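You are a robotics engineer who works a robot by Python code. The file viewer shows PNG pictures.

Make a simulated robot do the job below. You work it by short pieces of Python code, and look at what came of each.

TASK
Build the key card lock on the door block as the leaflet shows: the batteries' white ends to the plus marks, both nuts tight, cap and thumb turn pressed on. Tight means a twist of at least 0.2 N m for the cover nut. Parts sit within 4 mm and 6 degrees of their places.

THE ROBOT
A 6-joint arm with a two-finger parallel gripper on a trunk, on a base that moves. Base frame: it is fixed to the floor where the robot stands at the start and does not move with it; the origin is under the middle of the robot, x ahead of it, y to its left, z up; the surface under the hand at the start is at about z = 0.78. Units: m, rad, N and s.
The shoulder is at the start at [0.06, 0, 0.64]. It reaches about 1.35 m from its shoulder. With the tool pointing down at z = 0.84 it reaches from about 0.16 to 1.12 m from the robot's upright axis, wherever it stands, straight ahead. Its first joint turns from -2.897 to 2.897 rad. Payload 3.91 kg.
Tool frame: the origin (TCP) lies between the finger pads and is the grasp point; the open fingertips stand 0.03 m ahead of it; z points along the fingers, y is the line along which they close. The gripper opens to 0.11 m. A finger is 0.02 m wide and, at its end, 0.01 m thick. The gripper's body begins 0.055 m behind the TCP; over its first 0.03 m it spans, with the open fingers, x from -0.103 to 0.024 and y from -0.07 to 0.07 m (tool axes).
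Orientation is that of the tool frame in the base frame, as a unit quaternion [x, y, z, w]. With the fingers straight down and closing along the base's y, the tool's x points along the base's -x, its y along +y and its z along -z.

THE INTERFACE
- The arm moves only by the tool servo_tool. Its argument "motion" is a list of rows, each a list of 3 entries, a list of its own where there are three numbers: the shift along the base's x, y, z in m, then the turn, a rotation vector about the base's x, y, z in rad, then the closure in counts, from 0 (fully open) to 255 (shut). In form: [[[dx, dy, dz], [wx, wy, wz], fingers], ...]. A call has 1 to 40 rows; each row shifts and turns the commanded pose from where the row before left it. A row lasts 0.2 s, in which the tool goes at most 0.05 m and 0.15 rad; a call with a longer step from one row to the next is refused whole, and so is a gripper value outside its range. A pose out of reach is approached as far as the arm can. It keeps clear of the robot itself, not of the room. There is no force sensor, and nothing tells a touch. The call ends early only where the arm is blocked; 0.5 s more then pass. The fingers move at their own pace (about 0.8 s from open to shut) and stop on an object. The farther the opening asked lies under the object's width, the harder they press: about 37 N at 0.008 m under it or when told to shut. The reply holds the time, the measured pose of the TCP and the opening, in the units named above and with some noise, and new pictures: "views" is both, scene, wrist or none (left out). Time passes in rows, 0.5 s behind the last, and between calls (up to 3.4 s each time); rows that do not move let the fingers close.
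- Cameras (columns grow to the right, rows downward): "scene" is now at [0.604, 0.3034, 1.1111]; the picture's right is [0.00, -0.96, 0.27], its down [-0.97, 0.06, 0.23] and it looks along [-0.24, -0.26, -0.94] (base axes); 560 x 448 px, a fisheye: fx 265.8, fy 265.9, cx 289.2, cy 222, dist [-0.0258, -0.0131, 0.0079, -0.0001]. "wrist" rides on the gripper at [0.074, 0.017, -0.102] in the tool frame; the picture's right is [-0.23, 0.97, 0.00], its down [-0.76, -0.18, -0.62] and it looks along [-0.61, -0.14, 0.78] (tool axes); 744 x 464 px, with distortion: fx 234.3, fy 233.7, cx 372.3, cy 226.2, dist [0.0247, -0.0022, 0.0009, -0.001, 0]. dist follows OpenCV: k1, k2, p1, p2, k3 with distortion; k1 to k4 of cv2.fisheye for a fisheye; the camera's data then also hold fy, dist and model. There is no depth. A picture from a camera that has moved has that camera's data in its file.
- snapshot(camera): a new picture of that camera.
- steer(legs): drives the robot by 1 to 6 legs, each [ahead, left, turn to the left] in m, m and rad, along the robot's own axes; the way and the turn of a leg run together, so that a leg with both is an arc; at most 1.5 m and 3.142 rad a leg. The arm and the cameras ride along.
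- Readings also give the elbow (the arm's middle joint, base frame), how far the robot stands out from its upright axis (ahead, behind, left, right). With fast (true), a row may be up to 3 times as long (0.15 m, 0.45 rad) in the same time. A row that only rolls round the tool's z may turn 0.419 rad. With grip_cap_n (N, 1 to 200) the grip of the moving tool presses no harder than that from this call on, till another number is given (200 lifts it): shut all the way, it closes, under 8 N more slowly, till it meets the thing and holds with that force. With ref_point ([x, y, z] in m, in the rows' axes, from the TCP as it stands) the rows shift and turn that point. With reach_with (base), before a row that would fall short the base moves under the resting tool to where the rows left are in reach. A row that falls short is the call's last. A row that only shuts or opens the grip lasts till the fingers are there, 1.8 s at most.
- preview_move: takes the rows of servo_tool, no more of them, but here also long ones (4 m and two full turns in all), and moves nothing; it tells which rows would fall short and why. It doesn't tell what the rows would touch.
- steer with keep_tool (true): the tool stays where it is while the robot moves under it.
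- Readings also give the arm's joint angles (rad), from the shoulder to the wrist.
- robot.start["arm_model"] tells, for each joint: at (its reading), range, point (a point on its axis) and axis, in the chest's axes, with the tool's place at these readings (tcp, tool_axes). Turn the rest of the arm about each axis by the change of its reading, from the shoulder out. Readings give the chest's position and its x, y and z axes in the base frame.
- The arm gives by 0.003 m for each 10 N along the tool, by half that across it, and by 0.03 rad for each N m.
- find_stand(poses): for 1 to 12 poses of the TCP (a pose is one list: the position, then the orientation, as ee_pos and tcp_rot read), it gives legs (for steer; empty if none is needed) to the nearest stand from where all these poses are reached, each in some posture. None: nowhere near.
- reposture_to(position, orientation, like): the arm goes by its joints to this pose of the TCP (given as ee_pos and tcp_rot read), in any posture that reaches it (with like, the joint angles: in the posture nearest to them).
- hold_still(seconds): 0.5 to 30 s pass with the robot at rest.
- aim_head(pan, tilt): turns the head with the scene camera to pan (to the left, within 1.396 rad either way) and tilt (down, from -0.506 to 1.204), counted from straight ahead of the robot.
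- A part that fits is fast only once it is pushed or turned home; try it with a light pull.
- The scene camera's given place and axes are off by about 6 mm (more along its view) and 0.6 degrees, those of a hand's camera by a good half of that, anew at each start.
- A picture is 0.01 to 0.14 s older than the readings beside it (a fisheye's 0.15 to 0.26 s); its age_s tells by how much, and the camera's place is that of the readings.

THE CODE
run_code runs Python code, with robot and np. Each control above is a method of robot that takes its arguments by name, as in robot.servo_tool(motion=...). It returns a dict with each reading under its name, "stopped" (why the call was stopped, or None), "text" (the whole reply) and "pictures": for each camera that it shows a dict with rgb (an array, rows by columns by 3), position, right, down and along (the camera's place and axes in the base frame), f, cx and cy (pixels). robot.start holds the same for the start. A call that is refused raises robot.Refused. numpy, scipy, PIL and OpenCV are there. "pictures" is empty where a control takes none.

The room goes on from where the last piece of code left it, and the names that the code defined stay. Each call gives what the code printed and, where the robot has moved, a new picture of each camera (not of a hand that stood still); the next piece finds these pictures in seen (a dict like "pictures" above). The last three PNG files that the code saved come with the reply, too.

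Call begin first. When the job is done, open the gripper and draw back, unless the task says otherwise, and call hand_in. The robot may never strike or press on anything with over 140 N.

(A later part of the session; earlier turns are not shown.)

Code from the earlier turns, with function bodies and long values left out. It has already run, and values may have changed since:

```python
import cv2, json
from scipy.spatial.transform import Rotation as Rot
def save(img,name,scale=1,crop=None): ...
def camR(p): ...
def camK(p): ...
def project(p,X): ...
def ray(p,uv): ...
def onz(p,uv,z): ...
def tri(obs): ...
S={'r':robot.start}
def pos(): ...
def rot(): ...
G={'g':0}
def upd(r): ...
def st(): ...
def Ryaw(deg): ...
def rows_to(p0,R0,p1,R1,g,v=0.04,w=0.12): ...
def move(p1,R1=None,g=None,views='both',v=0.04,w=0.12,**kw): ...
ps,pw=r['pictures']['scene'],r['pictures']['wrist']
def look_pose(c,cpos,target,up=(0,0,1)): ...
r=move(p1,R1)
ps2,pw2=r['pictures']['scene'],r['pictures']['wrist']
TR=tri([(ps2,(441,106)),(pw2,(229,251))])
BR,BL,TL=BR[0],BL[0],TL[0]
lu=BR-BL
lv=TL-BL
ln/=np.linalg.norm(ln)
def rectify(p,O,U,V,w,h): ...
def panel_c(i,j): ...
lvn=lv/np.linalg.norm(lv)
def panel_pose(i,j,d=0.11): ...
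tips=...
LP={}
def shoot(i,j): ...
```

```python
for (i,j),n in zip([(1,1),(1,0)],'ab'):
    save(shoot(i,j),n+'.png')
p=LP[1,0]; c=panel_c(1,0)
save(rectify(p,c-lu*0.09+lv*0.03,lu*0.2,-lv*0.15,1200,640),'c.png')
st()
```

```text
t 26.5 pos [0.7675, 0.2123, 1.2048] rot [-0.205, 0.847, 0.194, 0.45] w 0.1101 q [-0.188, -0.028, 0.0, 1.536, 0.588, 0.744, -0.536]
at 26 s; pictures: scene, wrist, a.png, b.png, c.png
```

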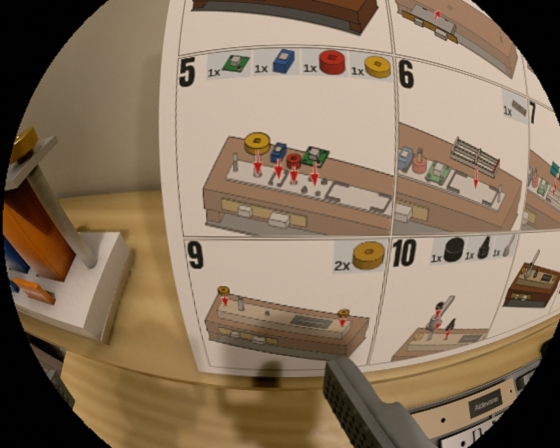

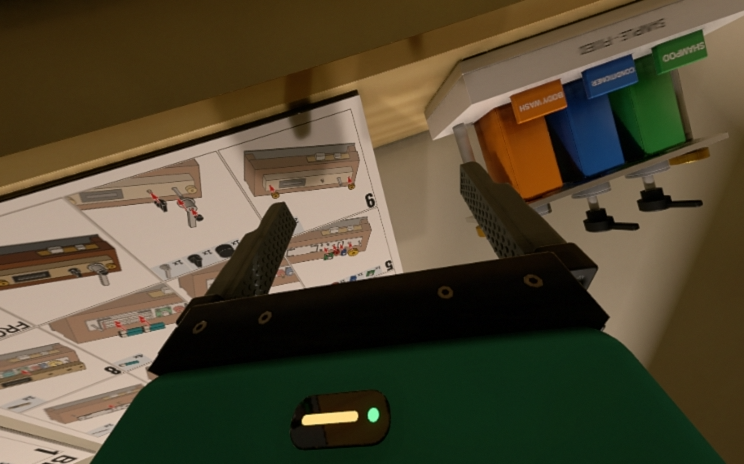

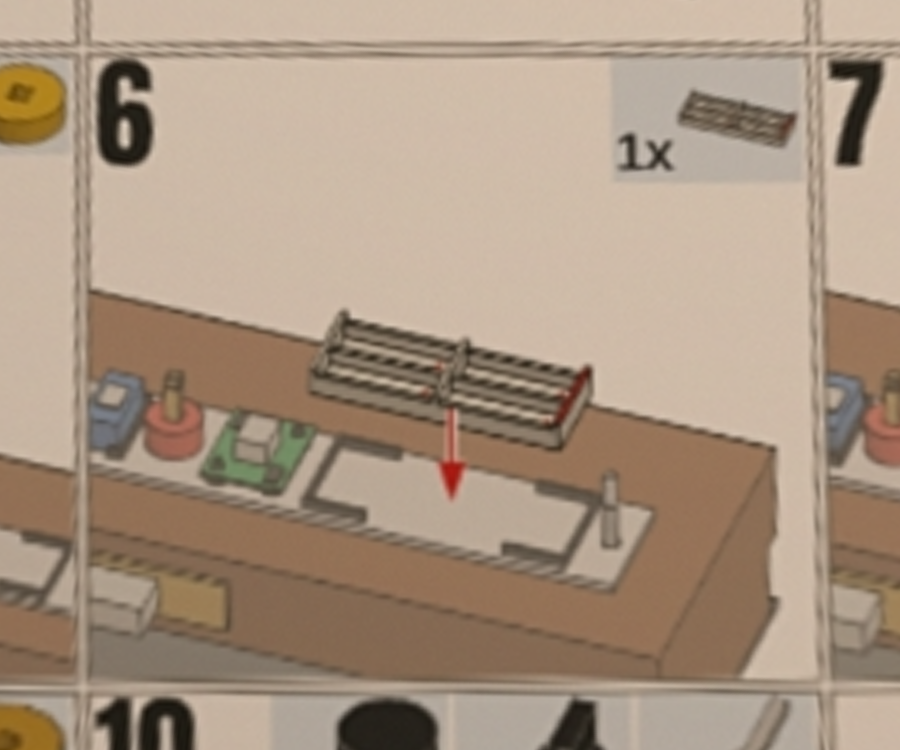

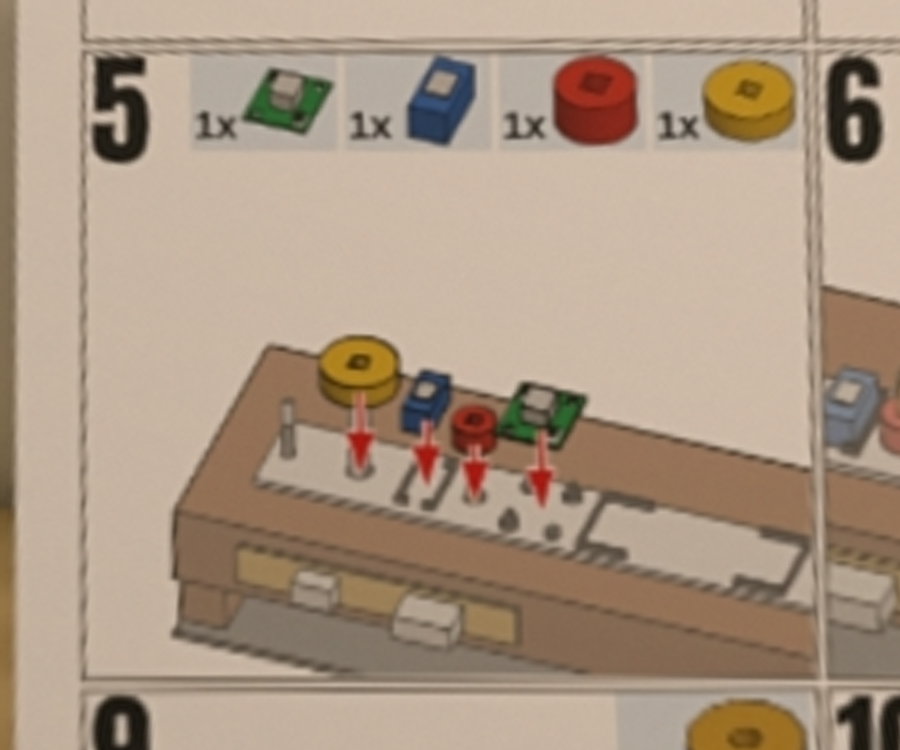

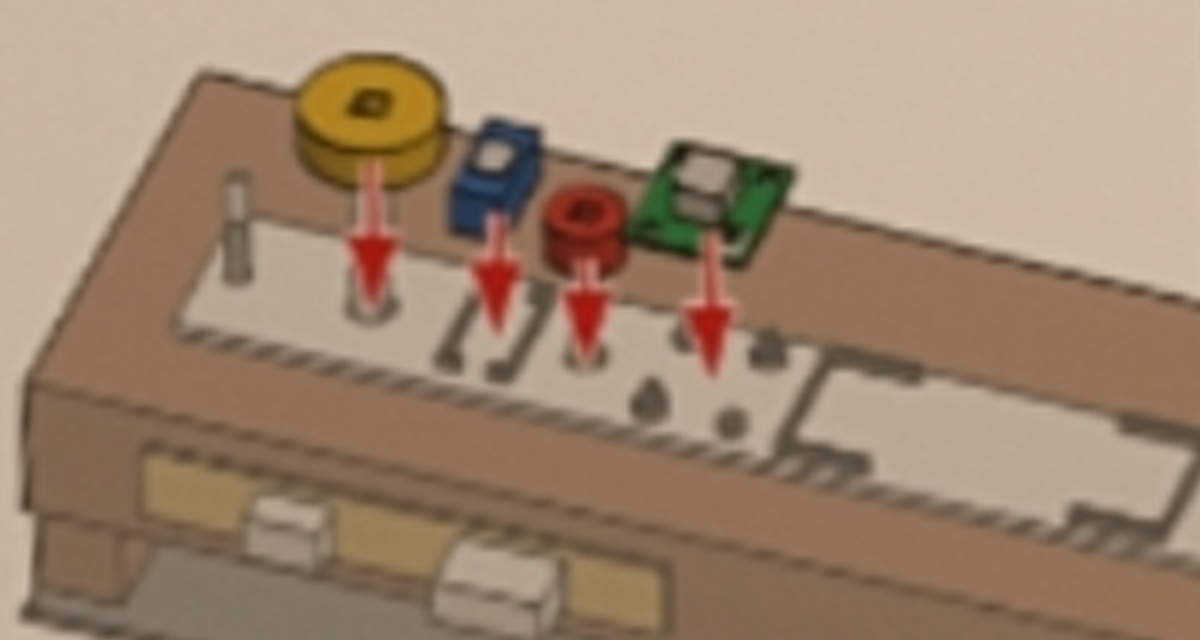

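```python
ims=[shoot(2,j) for j in range(4)]
save(np.hstack(ims[:2]),'a.png'); save(np.hstack(ims[2:]),'b.png')
p=LP[2,3]; c=panel_c(2,3)
save(rectify(p,c-lu*0.12+lv*0.08,lu*0.24,-lv*0.2,1300,760),'c.png')
st()
```

```text
t 33.8 pos [0.8223, -0.0806, 1.1359] rot [-0.202, 0.847, 0.199, 0.449] w 0.1101 q [0.293, 0.086, 0.0, 1.538, 0.958, 1.011, -1.084]
at 34 s; pictures: scene, wrist, a.png, b.png, c.png
```

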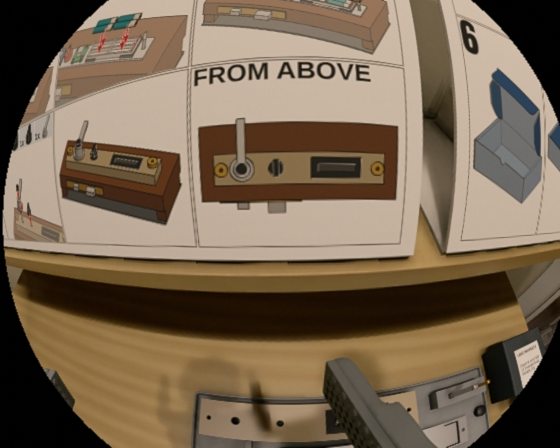

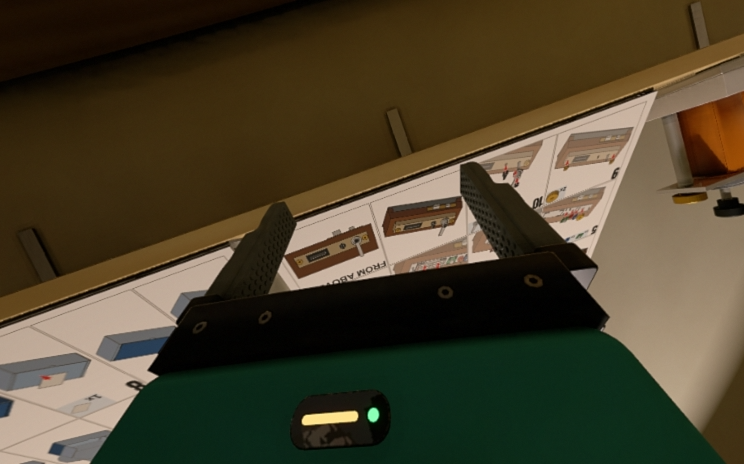

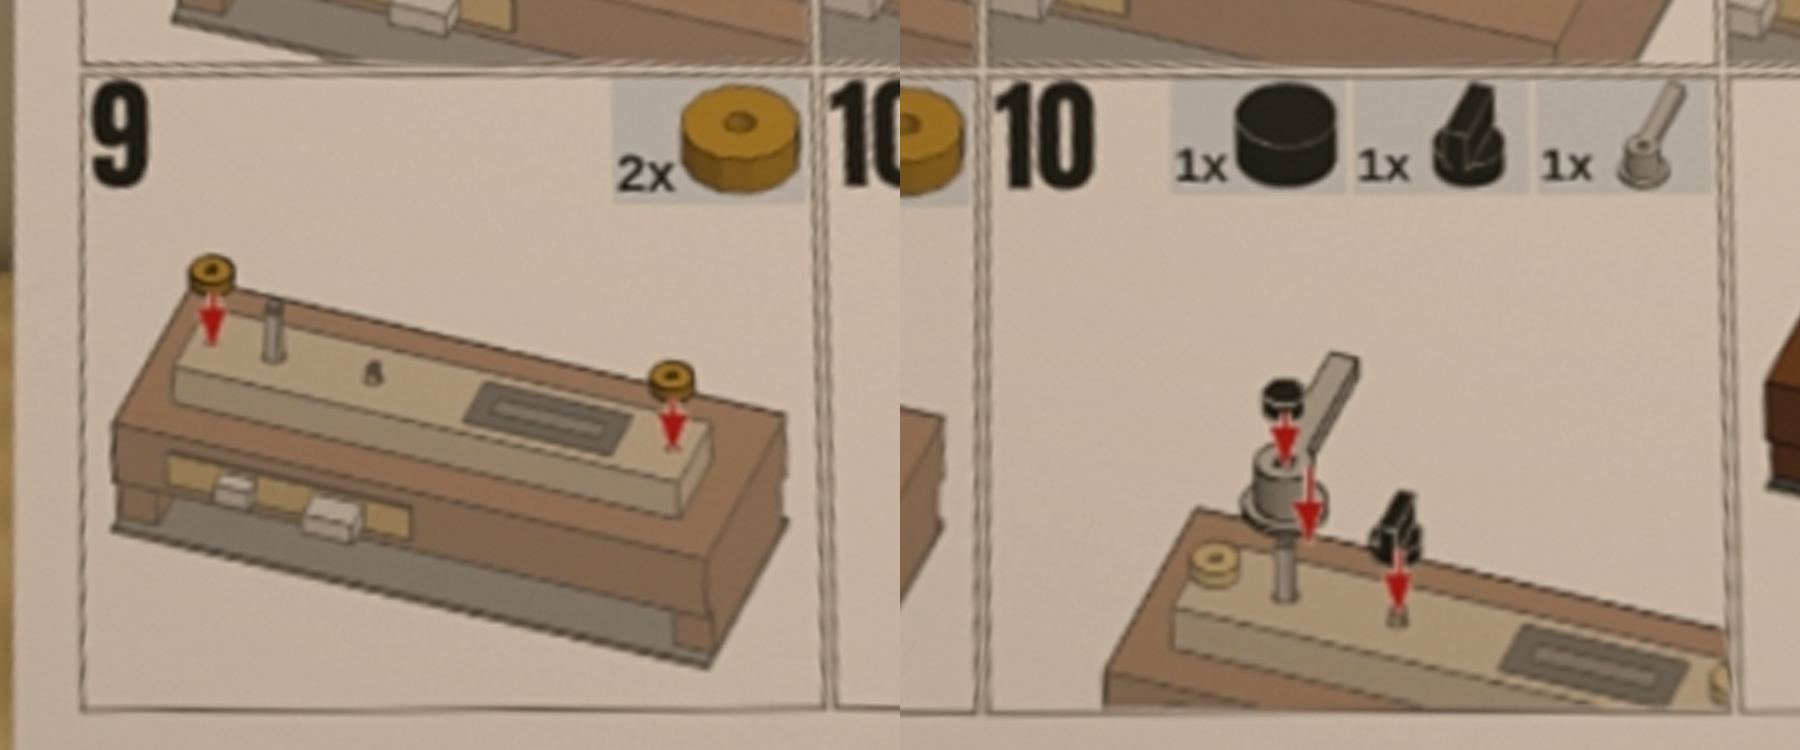

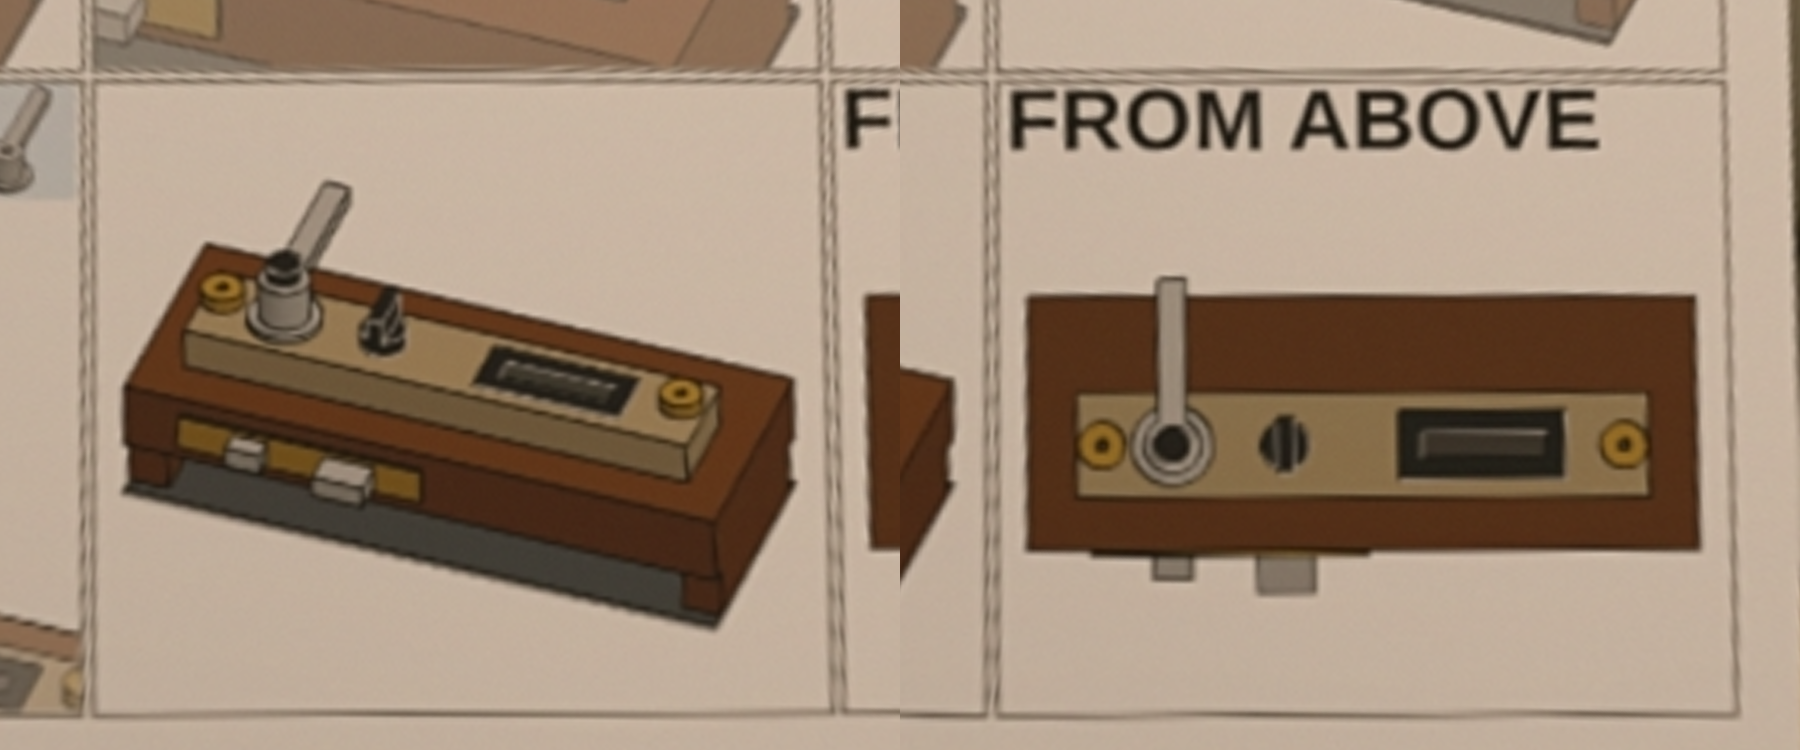

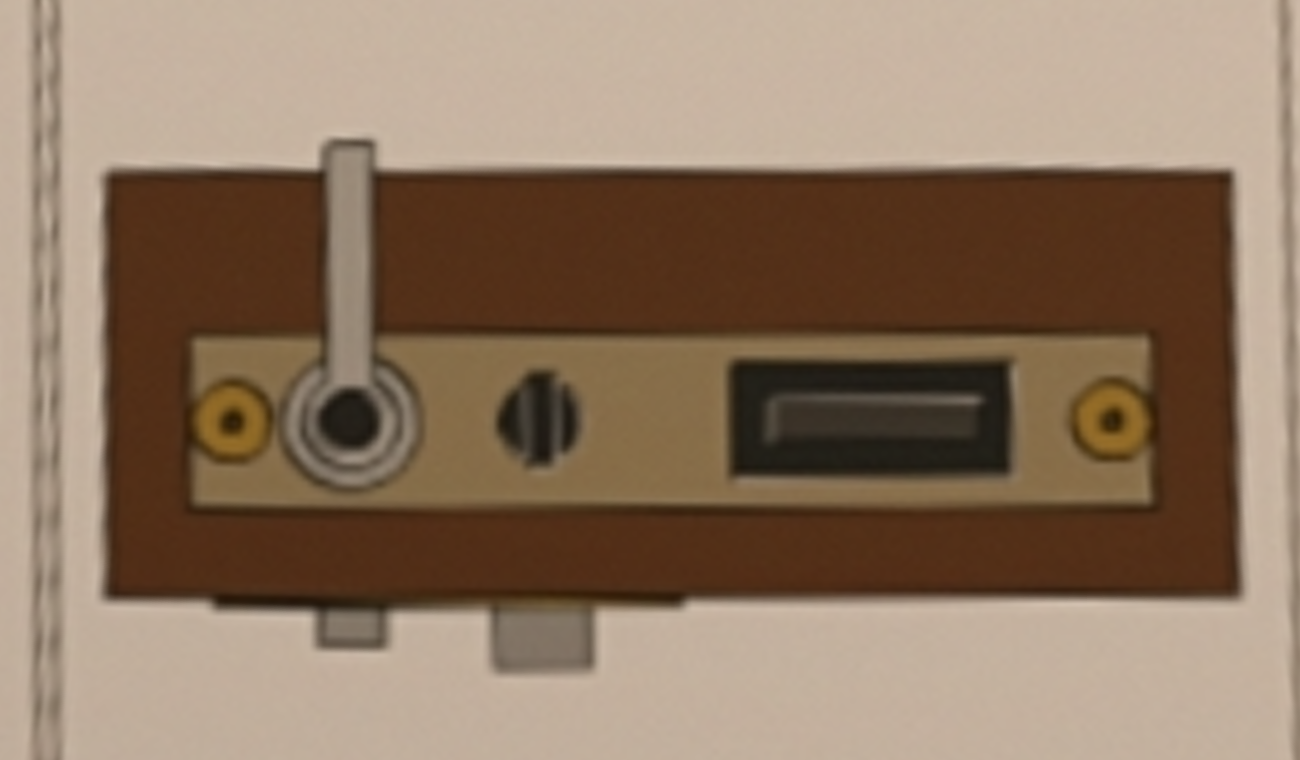

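```python
move([0.68,-0.1,1.15],views='none')
DB=[]
def grab(tag='',wait=0.5):
    if wait: upd(robot.hold_still(seconds=wait))
    out={}
    for c in ('scene','wrist'):
        rr=robot.snapshot(camera=c); out[c]=rr['pictures'][c]
    out['r']={k:v for k,v in S['r'].items() if k not in('pictures','text')}; out['tag']=tag
    DB.append(out); return out
move([0.62,-0.16,1.0],Ryaw(19),views='none')
d=grab(); st()
rr=robot.snapshot(camera='scene'); print(rr.keys(), rr['text'])
save(d['scene']['rgb'],'a.png',3)
```

```text
t 38.2 pos [0.619, -0.1571, 1.0027] rot [-0.167, 0.986, 0.001, -0.001] w 0.1101 q [0.274, -0.028, 0.0, 1.728, 0.002, 1.442, -0.611]
dict_keys(['stopped', 'text', 'taken', 'pictures']) taken
at 38 s; pictures: scene, wrist, a.png
```

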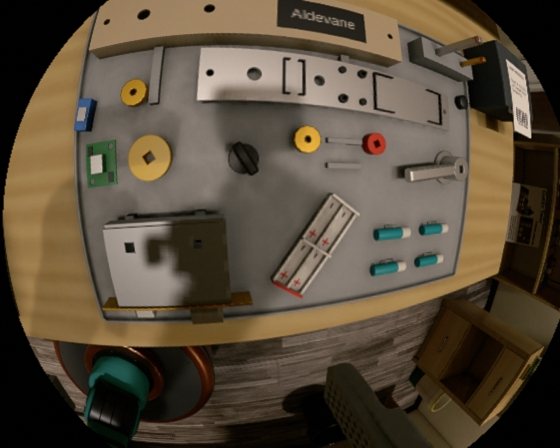

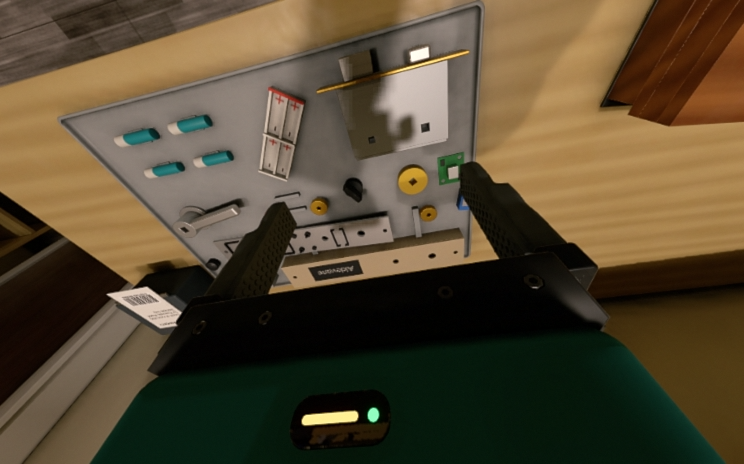

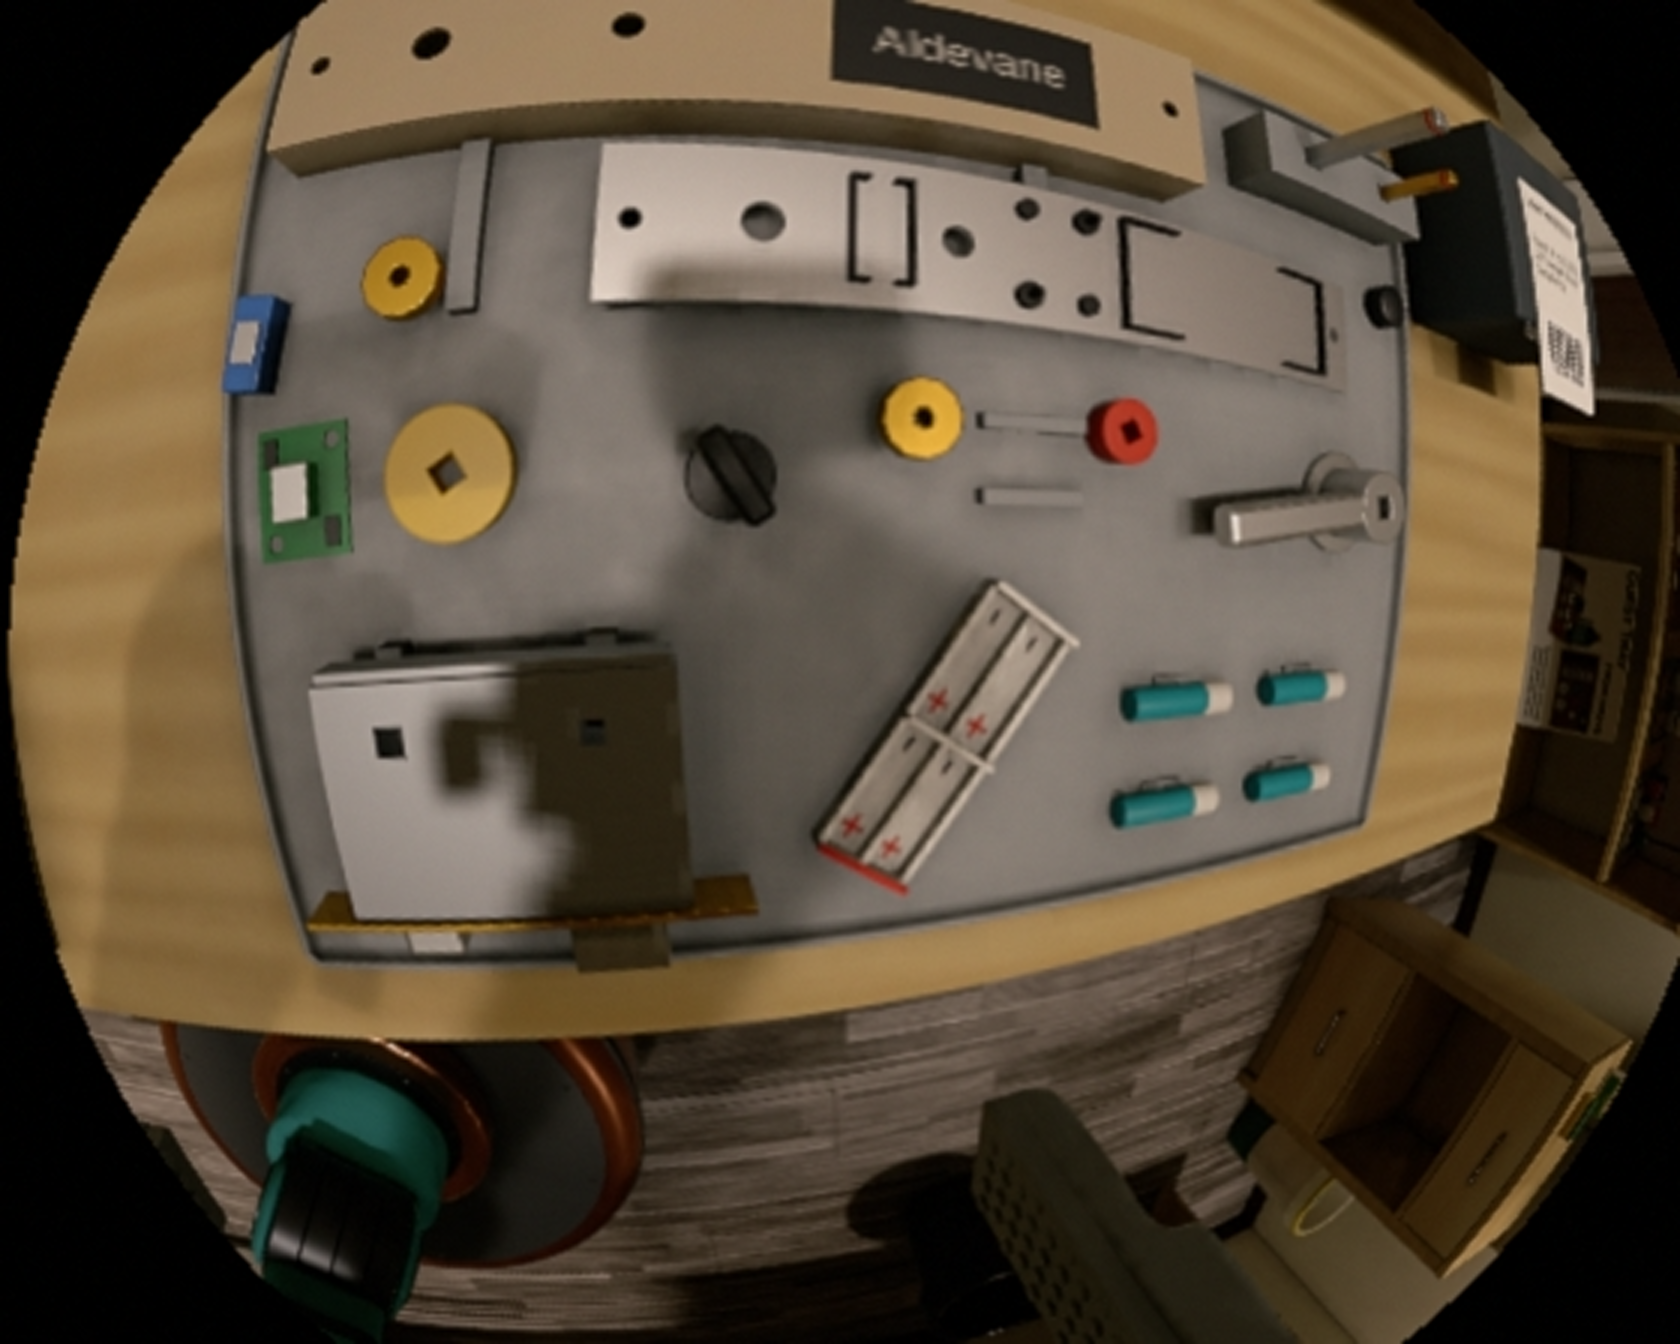

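```python
def step(dp=(0,0,0),dw=(0,0,0),n=1,g=None,views='none',**kw):
    if g is not None: G['g']=g
    rows=[[[float(x)/n for x in dp],[float(x)/n for x in dw],int(G['g'])] for i in range(n)]
    return upd(robot.servo_tool(motion=rows,views=views,**kw))
def rep(r):
    p=r['pictures']['wrist']; print(r['t'],np.array(r['ee_pos']),p['position'],p['position']-np.array(r['ee_pos']),p['along'],p['right'])
for dp in [(0,0,0)]*3+[(0.001,0,0)]*4+[(-0.001,0,0)]*4+[(0,0.001,0)]*4+[(0,-0.001,0)]*4+[(0,0,0.001)]*4+[(0,0,-0.001)]*4:
    r=step(dp,views='wrist'); print(dp,end=' '); rep(r)
```

```text
(0, 0, 0) 38.4 [ 0.619  -0.1571  1.0026] [ 0.5439 -0.1649  1.1049] [-0.0751 -0.0078  0.1023] [ 0.6186  0.0689 -0.7826] [-0.1052  0.9944  0.0045]
(0, 0, 0) 38.7 [ 0.619  -0.1572  1.0026] [ 0.5439 -0.1649  1.1049] [-0.0751 -0.0077  0.1023] [ 0.6186  0.0689 -0.7826] [-0.1051  0.9944  0.0045]
(0, 0, 0) 39.0 [ 0.6191 -0.1571  1.0026] [ 0.5439 -0.1649  1.1049] [-0.0752 -0.0078  0.1023] [ 0.6186  0.069  -0.7826] [-0.1052  0.9944  0.0045]
(0.001, 0, 0) 39.5 [ 0.6208 -0.1574  1.0015] [ 0.5455 -0.1659  1.1042] [-0.0753 -0.0085  0.1027] [ 0.6183  0.0688 -0.7829] [-0.107   0.9942  0.0028]
(0.001, 0, 0) 40.1 [ 0.621  -0.1577  1.0007] [ 0.5469 -0.1659  1.1032] [-0.0741 -0.0082  0.1025] [ 0.6183  0.0692 -0.7829] [-0.1066  0.9943  0.0038]
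(0.001, 0, 0) 40.6 [ 0.625  -0.1584  0.9995] [ 0.5472 -0.1666  1.1034] [-0.0778 -0.0082  0.1039] [ 0.6179  0.0685 -0.7833] [-0.1069  0.9942  0.0026]
(0.001, 0, 0) 41.0 [ 0.6238 -0.1584  0.9992] [ 0.5491 -0.1673  1.1022] [-0.0747 -0.0089  0.103 ] [ 0.6188  0.0674 -0.7826] [-0.1052  0.9944  0.0024]
(-0.001, 0, 0) 41.5 [ 0.6242 -0.1593  1.0011] [ 0.5487 -0.1661  1.104 ] [-0.0755 -0.0068  0.1029] [ 0.6185  0.068  -0.7829] [-0.1049  0.9944  0.0035]
(-0.001, 0, 0) 42.0 [ 0.6242 -0.1582  1.0002] [ 0.5476 -0.1686  1.1036] [-0.0766 -0.0104  0.1034] [ 0.6185  0.0673 -0.7829] [-0.106   0.9944  0.0017]
(-0.001, 0, 0) 42.6 [ 0.6218 -0.1589  1.0011] [ 0.5461 -0.1678  1.1034] [-0.0757 -0.0089  0.1023] [ 0.6185  0.0684 -0.7828] [-0.1069  0.9942  0.0024]
(-0.001, 0, 0) 43.1 [ 0.6206 -0.1597  0.9999] [ 0.5441 -0.1668  1.1016] [-0.0765 -0.0071  0.1017] [ 0.6189  0.068  -0.7825] [-0.1055  0.9944  0.0029]
(0, 0.001, 0) 43.6 [ 0.6212 -0.1579  0.9996] [ 0.5456 -0.1656  1.1017] [-0.0756 -0.0077  0.1021] [ 0.6175  0.0682 -0.7836] [-0.1062  0.9943  0.0029]
(0, 0.001, 0) 44.1 [ 0.6197 -0.1568  1.    ] [ 0.545  -0.1653  1.1039] [-0.0747 -0.0085  0.1039] [ 0.6194  0.0698 -0.782 ] [-0.1067  0.9943  0.0042]
(0, 0.001, 0) 44.4 [ 0.6197 -0.1569  0.9998] [ 0.545  -0.1653  1.1037] [-0.0747 -0.0084  0.1039] [ 0.6192  0.0699 -0.7822] [-0.1066  0.9943  0.0044]
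(0, 0.001, 0) 44.9 [ 0.6193 -0.1542  1.    ] [ 0.5441 -0.1628  1.1024] [-0.0752 -0.0086  0.1024] [ 0.6178  0.0677 -0.7833] [-0.1051  0.9944  0.003 ]
(0, -0.001, 0) 45.5 [ 0.62   -0.1552  1.0002] [ 0.5456 -0.1634  1.1026] [-0.0744 -0.0082  0.1024] [ 0.6176  0.0684 -0.7835] [-0.107   0.9942  0.0025]
(0, -0.001, 0) 45.9 [ 0.6202 -0.1561  0.9999] [ 0.5439 -0.1653  1.103 ] [-0.0763 -0.0092  0.1031] [ 0.6187  0.0698 -0.7825] [-0.1068  0.9942  0.0042]
(0, -0.001, 0) 46.3 [ 0.6211 -0.158   1.0011] [ 0.545  -0.1662  1.1024] [-0.0761 -0.0082  0.1013] [ 0.618   0.0693 -0.7831] [-0.1074  0.9942  0.0031]
(0, -0.001, 0) 47.0 [ 0.6206 -0.158   1.0006] [ 0.545  -0.168   1.1023] [-0.0756 -0.01    0.1017] [ 0.6196  0.0686 -0.782 ] [-0.1058  0.9944  0.0033]
(0, 0, 0.001) 47.5 [ 0.6199 -0.1591  0.9997] [ 0.5436 -0.1673  1.104 ] [-0.0763 -0.0082  0.1043] [ 0.6186  0.0677 -0.7828] [-0.1059  0.9943  0.0024]
(0, 0, 0.001) 47.9 [ 0.6193 -0.1595  1.0019] [ 0.5436 -0.1672  1.1044] [-0.0757 -0.0077  0.1025] [ 0.6173  0.0702 -0.7837] [-0.1074  0.9942  0.0044]
(0, 0, 0.001) 48.3 [ 0.6209 -0.1586  1.0032] [ 0.5453 -0.1664  1.1058] [-0.0756 -0.0078  0.1026] [ 0.6183  0.068  -0.7831] [-0.1058  0.9944  0.0027]
(0, 0, 0.001) 48.9 [ 0.6199 -0.1584  1.004 ] [ 0.5449 -0.1687  1.1063] [-0.075  -0.0103  0.1023] [ 0.6188  0.0686 -0.7826] [-0.1053  0.9945  0.0038]
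(0, 0, -0.001) 49.4 [ 0.6203 -0.1598  1.0027] [ 0.5446 -0.1675  1.1052] [-0.0757 -0.0077  0.1025] [ 0.6184  0.0678 -0.7829] [-0.1061  0.9943  0.0023]
(0, 0, -0.001) 49.6 [ 0.6203 -0.1598  1.0028] [ 0.5446 -0.1675  1.1052] [-0.0757 -0.0077  0.1024] [ 0.6184  0.0678 -0.783 ] [-0.1061  0.9943  0.0023]
(0, 0, -0.001) 50.1 [ 0.6207 -0.1598  1.0029] [ 0.5444 -0.1672  1.1037] [-0.0763 -0.0074  0.1008] [ 0.6187  0.0696 -0.7825] [-0.1062  0.9943  0.0045]
(0, 0, -0.001) 50.6 [ 0.6204 -0.159   1.001 ] [ 0.5431 -0.1661  1.1047] [-0.0773 -0.0071  0.1037] [ 0.6184  0.0676 -0.783 ] [-0.1052  0.9944  0.0028]
at 51 s; pictures: scene, wrist
```

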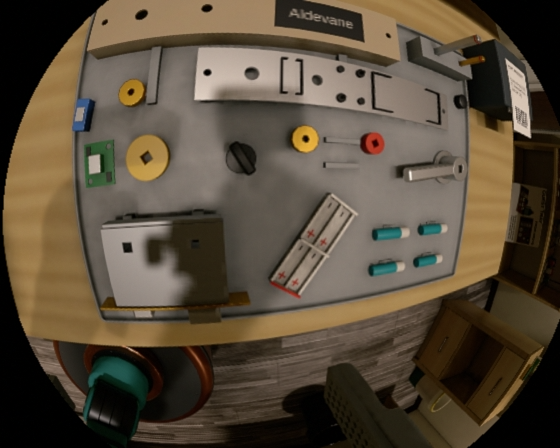

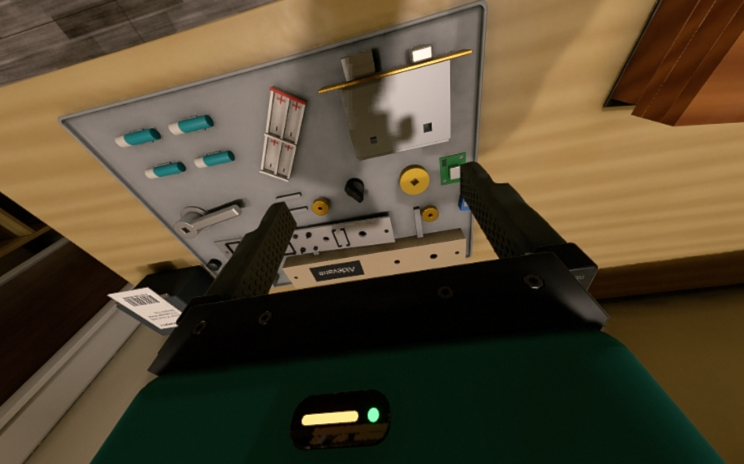

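```python
def Rt(yaw,tx=0,ty=0): # yaw about z, then tilt about tool x / y (deg)
    return Ryaw(yaw)*Rot.from_euler('xy',[tx,ty],degrees=True)
poses=[([0.60,-0.10,0.96],Rt(19)),([0.68,-0.10,0.96],Rt(19)),([0.72,-0.22,0.96],Rt(19)),([0.66,-0.30,0.96],Rt(19)),
([0.70,-0.2,1.0],Rt(-20)),([0.70,-0.12,1.0],Rt(-70)),([0.70,-0.1,1.0],Rt(-115)),([0.66,-0.2,1.0],Rt(-30,15,0)),
([0.66,-0.2,1.0],Rt(19,-18,-15)),([0.66,-0.16,0.98],Rt(19,0,-25)),([0.66,-0.2,1.0],Rt(19,10,15)),([0.68,-0.25,1.0],Rt(60)),([0.70,-0.25,0.98],Rt(110)),([0.72,-0.2,0.98],Rt(135)),([0.66,-0.2,1.05],Rt(70,-15,-15)),([0.60,-0.05,1.05],Rt(19))]
for p1,R1 in poses:
    move(p1,R1,views='none'); d=grab('cal'); st()
save(np.vstack([np.hstack([DB[1+4*i+j]['scene']['rgb'] for j in range(4)]) for i in range(4)]),'a.png',0.8)
```

```text
t 52.1 pos [0.5998, -0.1016, 0.9632] rot [-0.163, 0.987, -0.001, 0.0] w 0.1101 q [0.185, -0.075, 0.0, 1.85, -0.005, 1.363, -0.511]
t 54.5 pos [0.6784, -0.0992, 0.9562] rot [-0.167, 0.986, -0.002, -0.003] w 0.1101 q [0.159, 0.056, 0.0, 1.717, -0.005, 1.368, -0.492]
t 57.0 pos [0.723, -0.2209, 0.9574] rot [-0.163, 0.987, 0.003, 0.001] w 0.1101 q [0.323, 0.171, 0.0, 1.574, 0.005, 1.391, -0.653]
t 58.5 pos [0.6572, -0.2986, 0.9639] rot [-0.163, 0.987, 0.002, 0.002] w 0.1101 q [0.466, 0.12, 0.0, 1.628, 0.005, 1.389, -0.796]
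t 60.7 pos [0.7021, -0.1992, 0.9992] rot [0.17, 0.985, -0.004, -0.002] w 0.1101 q [0.298, 0.126, 0.0, 1.557, -0.009, 1.459, 0.044]
t 63.3 pos [0.6977, -0.1195, 0.9995] rot [0.575, 0.818, 0.002, 0.0] w 0.1101 q [0.187, 0.084, 0.0, 1.607, 0.0, 1.445, 1.038]
t 65.8 pos [0.7016, -0.1014, 0.9987] rot [0.842, 0.539, -0.001, 0.0] w 0.1101 q [0.157, 0.086, 0.0, 1.602, 0.0, 1.452, 1.847]
t 69.4 pos [0.6595, -0.1996, 1.0009] rot [0.257, 0.957, -0.126, -0.034] w 0.1101 q [0.241, 0.079, 0.0, 1.623, -0.251, 1.513, 0.309]
t 72.2 pos [0.6614, -0.2014, 1.0015] rot [-0.182, 0.962, 0.176, 0.102] w 0.1101 q [0.45, 0.066, 0.0, 1.656, 0.41, 1.473, -0.878]
t 74.1 pos [0.6593, -0.1589, 0.9808] rot [-0.161, 0.963, 0.036, 0.212] w 0.1101 q [0.347, -0.073, 0.0, 1.848, 0.312, 1.038, -0.794]
t 76.3 pos [0.6623, -0.2007, 0.9989] rot [-0.173, 0.972, -0.108, -0.114] w 0.1101 q [0.229, 0.096, 0.0, 1.611, -0.288, 1.56, -0.559]
t 78.7 pos [0.6774, -0.2509, 1.0001] rot [-0.501, 0.866, 0.002, 0.002] w 0.1101 q [0.387, 0.115, 0.0, 1.567, 0.005, 1.457, -1.435]
t 81.1 pos [0.7007, -0.2486, 0.978] rot [0.818, -0.576, -0.002, 0.0] w 0.1101 q [0.372, 0.15, 0.0, 1.562, 0.002, 1.428, -2.286]
t 83.0 pos [0.7201, -0.1998, 0.9824] rot [0.925, -0.381, 0.001, 0.0] w 0.1101 q [0.295, 0.152, 0.0, 1.555, 0.0, 1.429, -2.653]
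t 86.0 pos [0.6569, -0.1995, 1.0478] rot [-0.579, 0.796, 0.176, 0.031] w 0.1101 q [0.398, 0.141, 0.0, 1.471, 0.241, 1.796, -1.635]
t 89.1 pos [0.6018, -0.0499, 1.052] rot [-0.164, 0.986, 0.001, 0.003] w 0.1101 q [0.094, -0.093, 0.0, 1.703, 0.003, 1.524, -0.424]
at 89 s; pictures: scene, wrist, a.png
```

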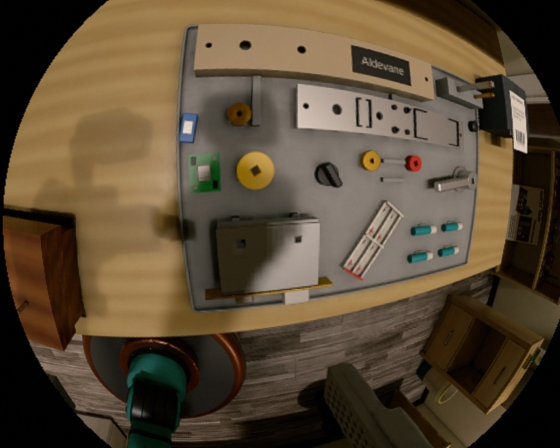

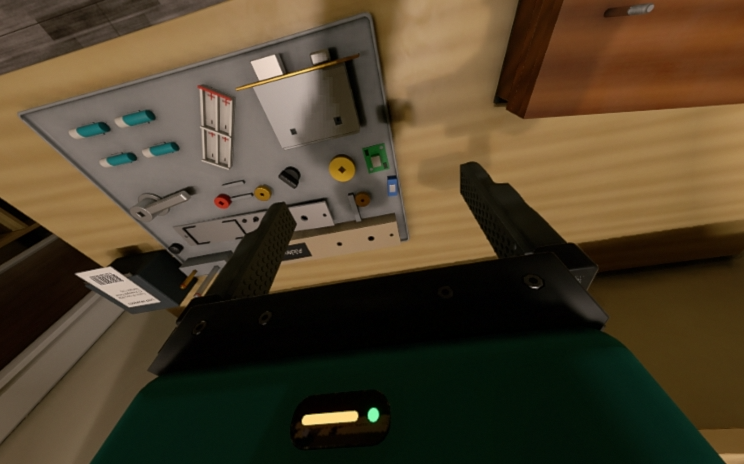

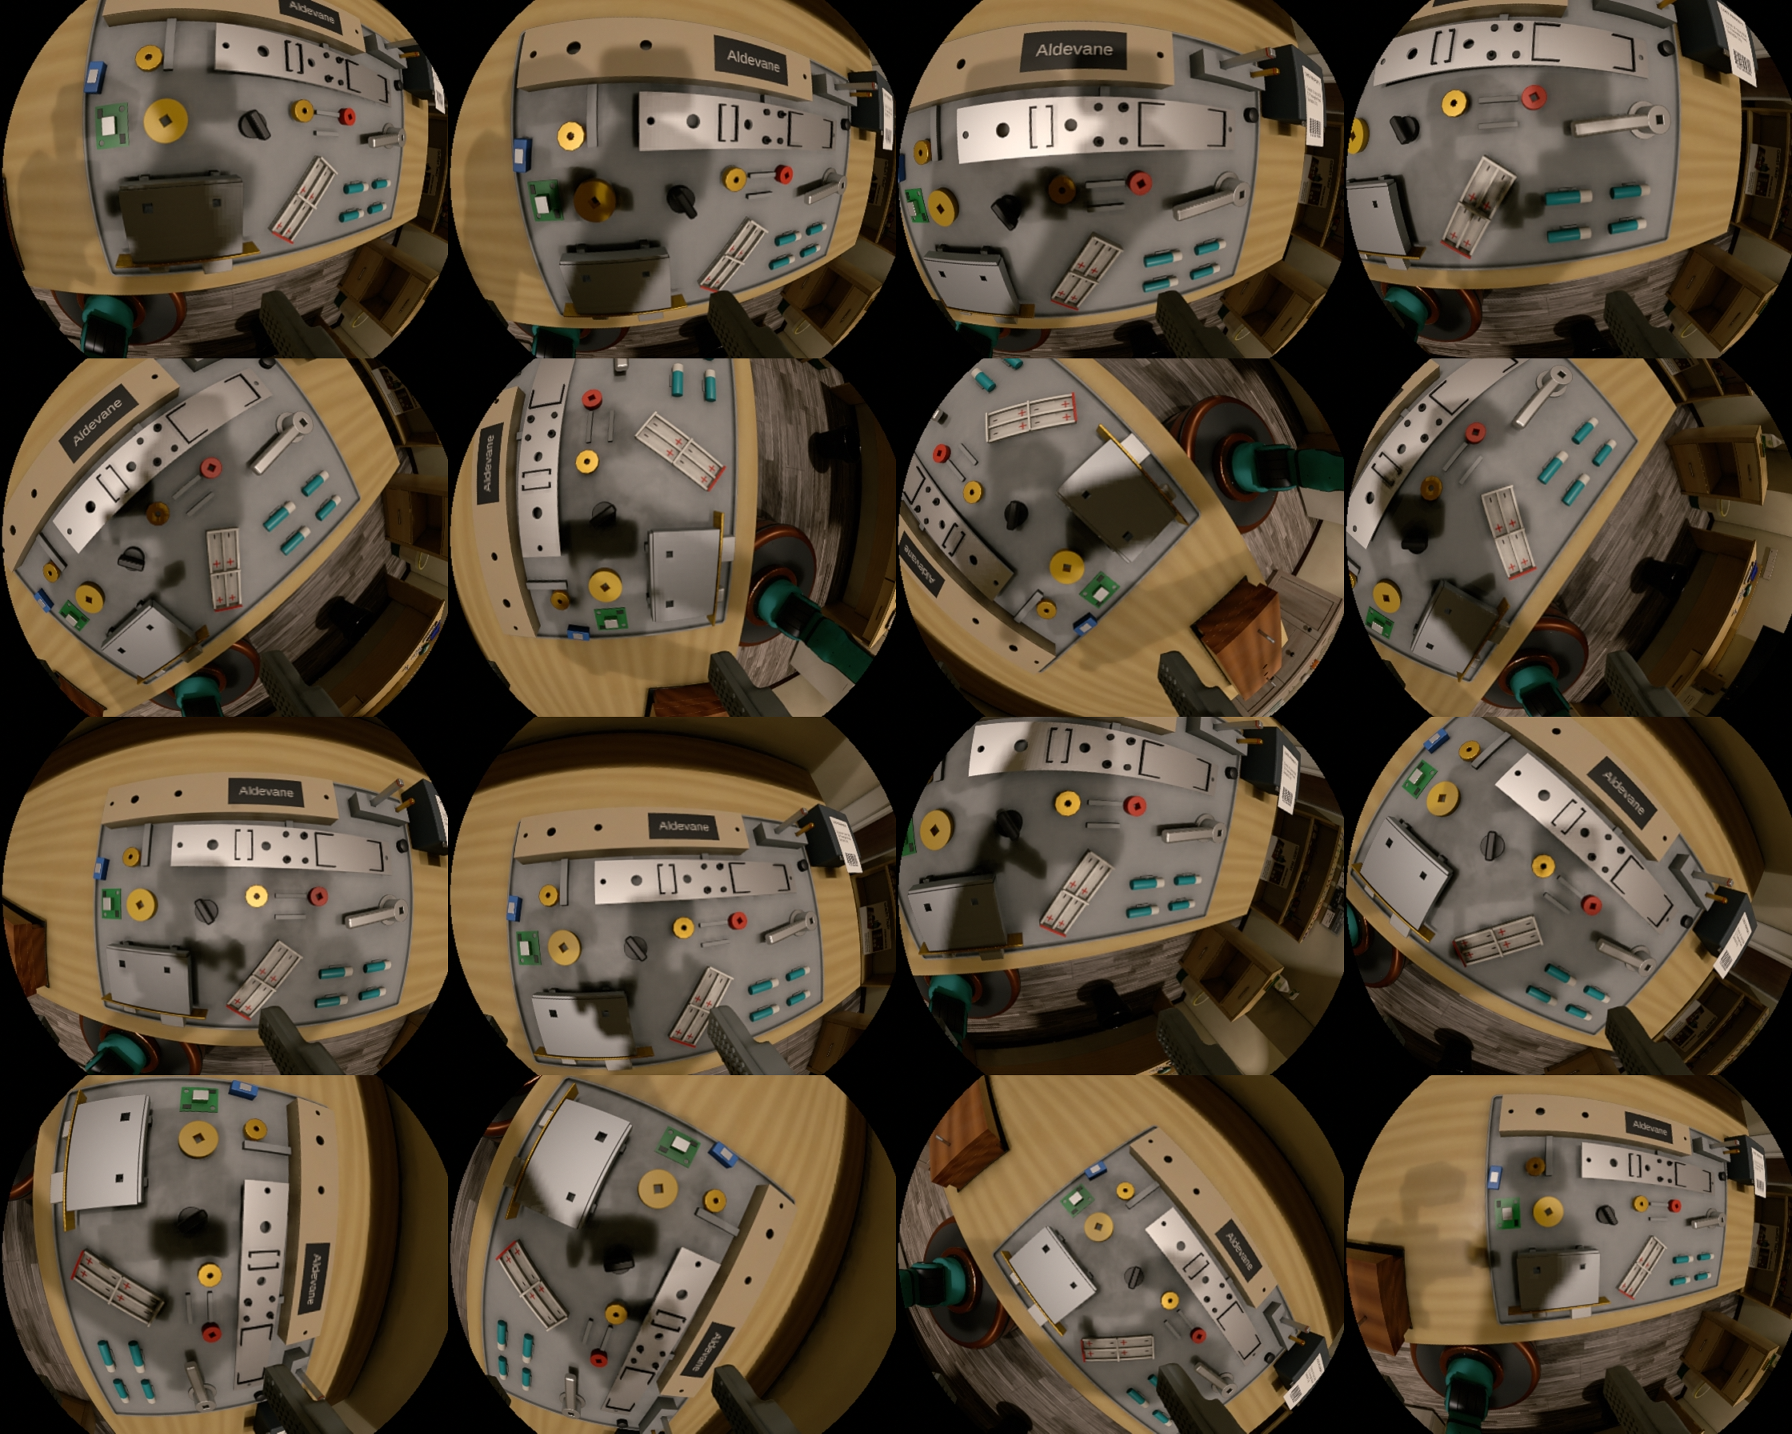

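```python
from scipy.optimize import least_squares
def nominal():
    N={}
    for c in('scene','wrist'):
        ts=[];Rs=[]
        for d in DB:
            R=Rot.from_quat(d['r']['tcp_rot']); ts.append(R.inv().apply(d[c]['position']-np.array(d['r']['ee_pos']))); Rs.append((R.inv()*Rot.from_matrix(camR(d[c]))).as_quat())
        Rm=Rot.from_quat(Rs).mean(); N[c]=(np.mean(ts,0),Rm)
        print(c,N[c][0],np.std(ts,0),np.std((Rot.from_quat(Rs)*Rm.inv()).as_rotvec(),0))
    return N
NOM=nominal()
def prior(d):
    Rs=[Rot.from_quat(d['r']['tcp_rot'])]+[Rot.from_matrix(camR(d[c]))*NOM[c][1].inv() for c in NOM]
    R=Rot.concatenate(Rs).mean()
    ps=[np.array(d['r']['ee_pos'])]+[d[c]['position']-R.apply(NOM[c][0]) for c in NOM]
    return np.mean(ps,0),R,ps
for d in DB[:6]:
    p,R,ps=prior(d); print((np.array(ps)-p).ravel()*1000)
HE={c:NOM[c] for c in NOM}
def cam(d,c,pose=None):
    p,R=pose if pose is not None else d.get('pose',None) or prior(d)[:2]
    q=dict(d[c]); q['position']=p+R.apply(HE[c][0]); M=(R*HE[c][1]).as_matrix()
    q['right'],q['down'],q['along']=M.T
    return q
def patch(p,X,half,res,U=np.array([0,-1.,0]),V=np.array([-1.,0,0]),interp=cv2.INTER_CUBIC):
    n=int(round(half/res)); g=np.arange(-n,n+1)*res
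    a,b=np.meshgrid(g,g); P=X+a[...,None]*U+b[...,None]*V
    uv=project(p,P.reshape(-1,3)).reshape(2*n+1,2*n+1,2).astype(np.float32)
    return cv2.remap(p['rgb'],uv[...,0],uv[...,1],interp),uv
# self masks (open gripper)
MASK={'scene':np.zeros((448,560),np.uint8),'wrist':np.ones((464,744),np.uint8)}
cv2.circle(MASK['scene'],(289,222),275,1,-1)
cv2.fillPoly(MASK['scene'],[np.array([(318,360),(350,355),(400,400),(450,448),(335,448),(320,400)])],0)
cv2.fillPoly(MASK['wrist'],[np.array([(80,464),(145,365),(185,295),(268,200),(290,197),(300,225),(275,285),(490,253),(457,190),(457,160),(480,158),(520,185),(600,255),(612,325),(720,464)])],0)
def inmask(c,uv):
    u=np.round(uv[...,0]).astype(int); v=np.round(uv[...,1]).astype(int); h,w=MASK[c].shape
    ok=(u>=1)&(u<w-1)&(v>=1)&(v<h-1)
    if not ok.all(): return False
    return MASK[c][v,u].all()
f0={'cv1':(320,66,.815),'cv2':(431,43,.815),'cv3':(628,25,.815),'cv4':(1170,108,.815),'txt':(965,58,.815),
'pl1':(629,217,.80),'pl2':(763,220,.80),'pl3':(958,241,.80),'br1':(880,185,.80),'br2':(880,275,.80),'br3':(1135,228,.80),'br4':(1135,325,.8),'br5':(1315,280,.8),'br6':(1315,365,.8),
'n1':(400,276,.797),'n2':(924,417,.797),'yd':(447,472,.797),'red':(1130,429,.80),'lc1':(388,742,.81),'lc2':(593,732,.81),
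'p1':(937,701,.787),'p2':(975,725,.787),'p3':(852,826,.787),'p4':(891,847,.787),'blue':(244,342,.80),'chip':(290,492,.80),'lev':(1383,508,.83)}
FT={k:onz(cam(DB[0],'scene'),[(v[0]/3-1/3,v[1]/3-1/3)],v[2])[0] for k,v in f0.items()}
def gray(a): return cv2.cvtColor(a,cv2.COLOR_RGB2GRAY).astype(np.float32)
def submax(m):
    j,i=np.unravel_index(m.argmax(),m.shape)
    if not(0<i<m.shape[1]-1 and 0<j<m.shape[0]-1): return None
    dx=(m[j,i-1]-m[j,i+1])/(2*(m[j,i-1]-2*m[j,i]+m[j,i+1])); dy=(m[j-1,i]-m[j+1,i])/(2*(m[j-1,i]-2*m[j,i]+m[j+1,i]))
    return i+dx,j+dy,m[j,i]
TPL={}; HALF=0.009; RES=0.00025
def lg(a): return np.log(a.astype(np.float32)+8)
for k,X in FT.items(): TPL[k]=patch(cam(DB[0],'scene'),X,HALF,RES)[0]
def match(p,c,X,tpl,srch,thr=0.7):
    half=(tpl.shape[0]-1)/2*RES
    if (X-p['position'])@p['along']<0.35*np.linalg.norm(X-p['position']): return None
    im,uv=patch(p,X,half+srch,RES)
    m=cv2.matchTemplate(im,tpl,cv2.TM_CCOEFF_NORMED); s=submax(m)
    if s is None or s[2]<thr: return None
    n=(m.shape[0]-1)/2; Y=X+np.array([-(s[1]-n)*RES,-(s[0]-n)*RES,0])
    i,j=int(s[0]),int(s[1])
    if not inmask(c,uv[j:j+tpl.shape[0],i:i+tpl.shape[0]]): return None
    return project(p,Y)[0],s[2],Y
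def collect(views,srch,keys=None):
    O=[]
    for i in views:
        for c in HE:
            p=cam(DB[i],c)
            for k in keys or FT:
                m=match(p,c,FT[k],TPL[k],srch)
                if m: O.append((i,c,k,m[0],m[1]))
    return O
OBS=collect(range(len(DB)),0.012); print(len(OBS))
```

```text
scene [-0.0868 -0.0267 -0.0347] [0.0006 0.0006 0.0008] [0.0011 0.0011 0.0009]
wrist [ 0.074   0.0177 -0.1026] [0.0007 0.0007 0.0008] [0.0012 0.0016 0.0013]
[-0.2274 -0.1347  0.3524  0.0794  0.1314 -0.2473  0.148   0.0033 -0.1051]
[-0.5063  0.4494  0.4691  0.026  -0.0438 -0.7443  0.4803 -0.4056  0.2752]
[-0.7879  0.4059  0.2509  0.6392 -0.4865  0.1868  0.1487  0.0805 -0.4377]
[ 0.2772  0.011  -0.5638 -0.4984 -0.0862  0.4677  0.2211  0.0752  0.0961]
[ 0.1411  0.0762  0.171   0.0687 -0.3699 -0.0023 -0.2098  0.2938 -0.1687]
[ 0.4299  0.131  -0.0881  0.481  -0.2131 -0.5368 -0.911   0.0821  0.6249]
668
at 89 s; pictures: none, as the robot has not moved
```

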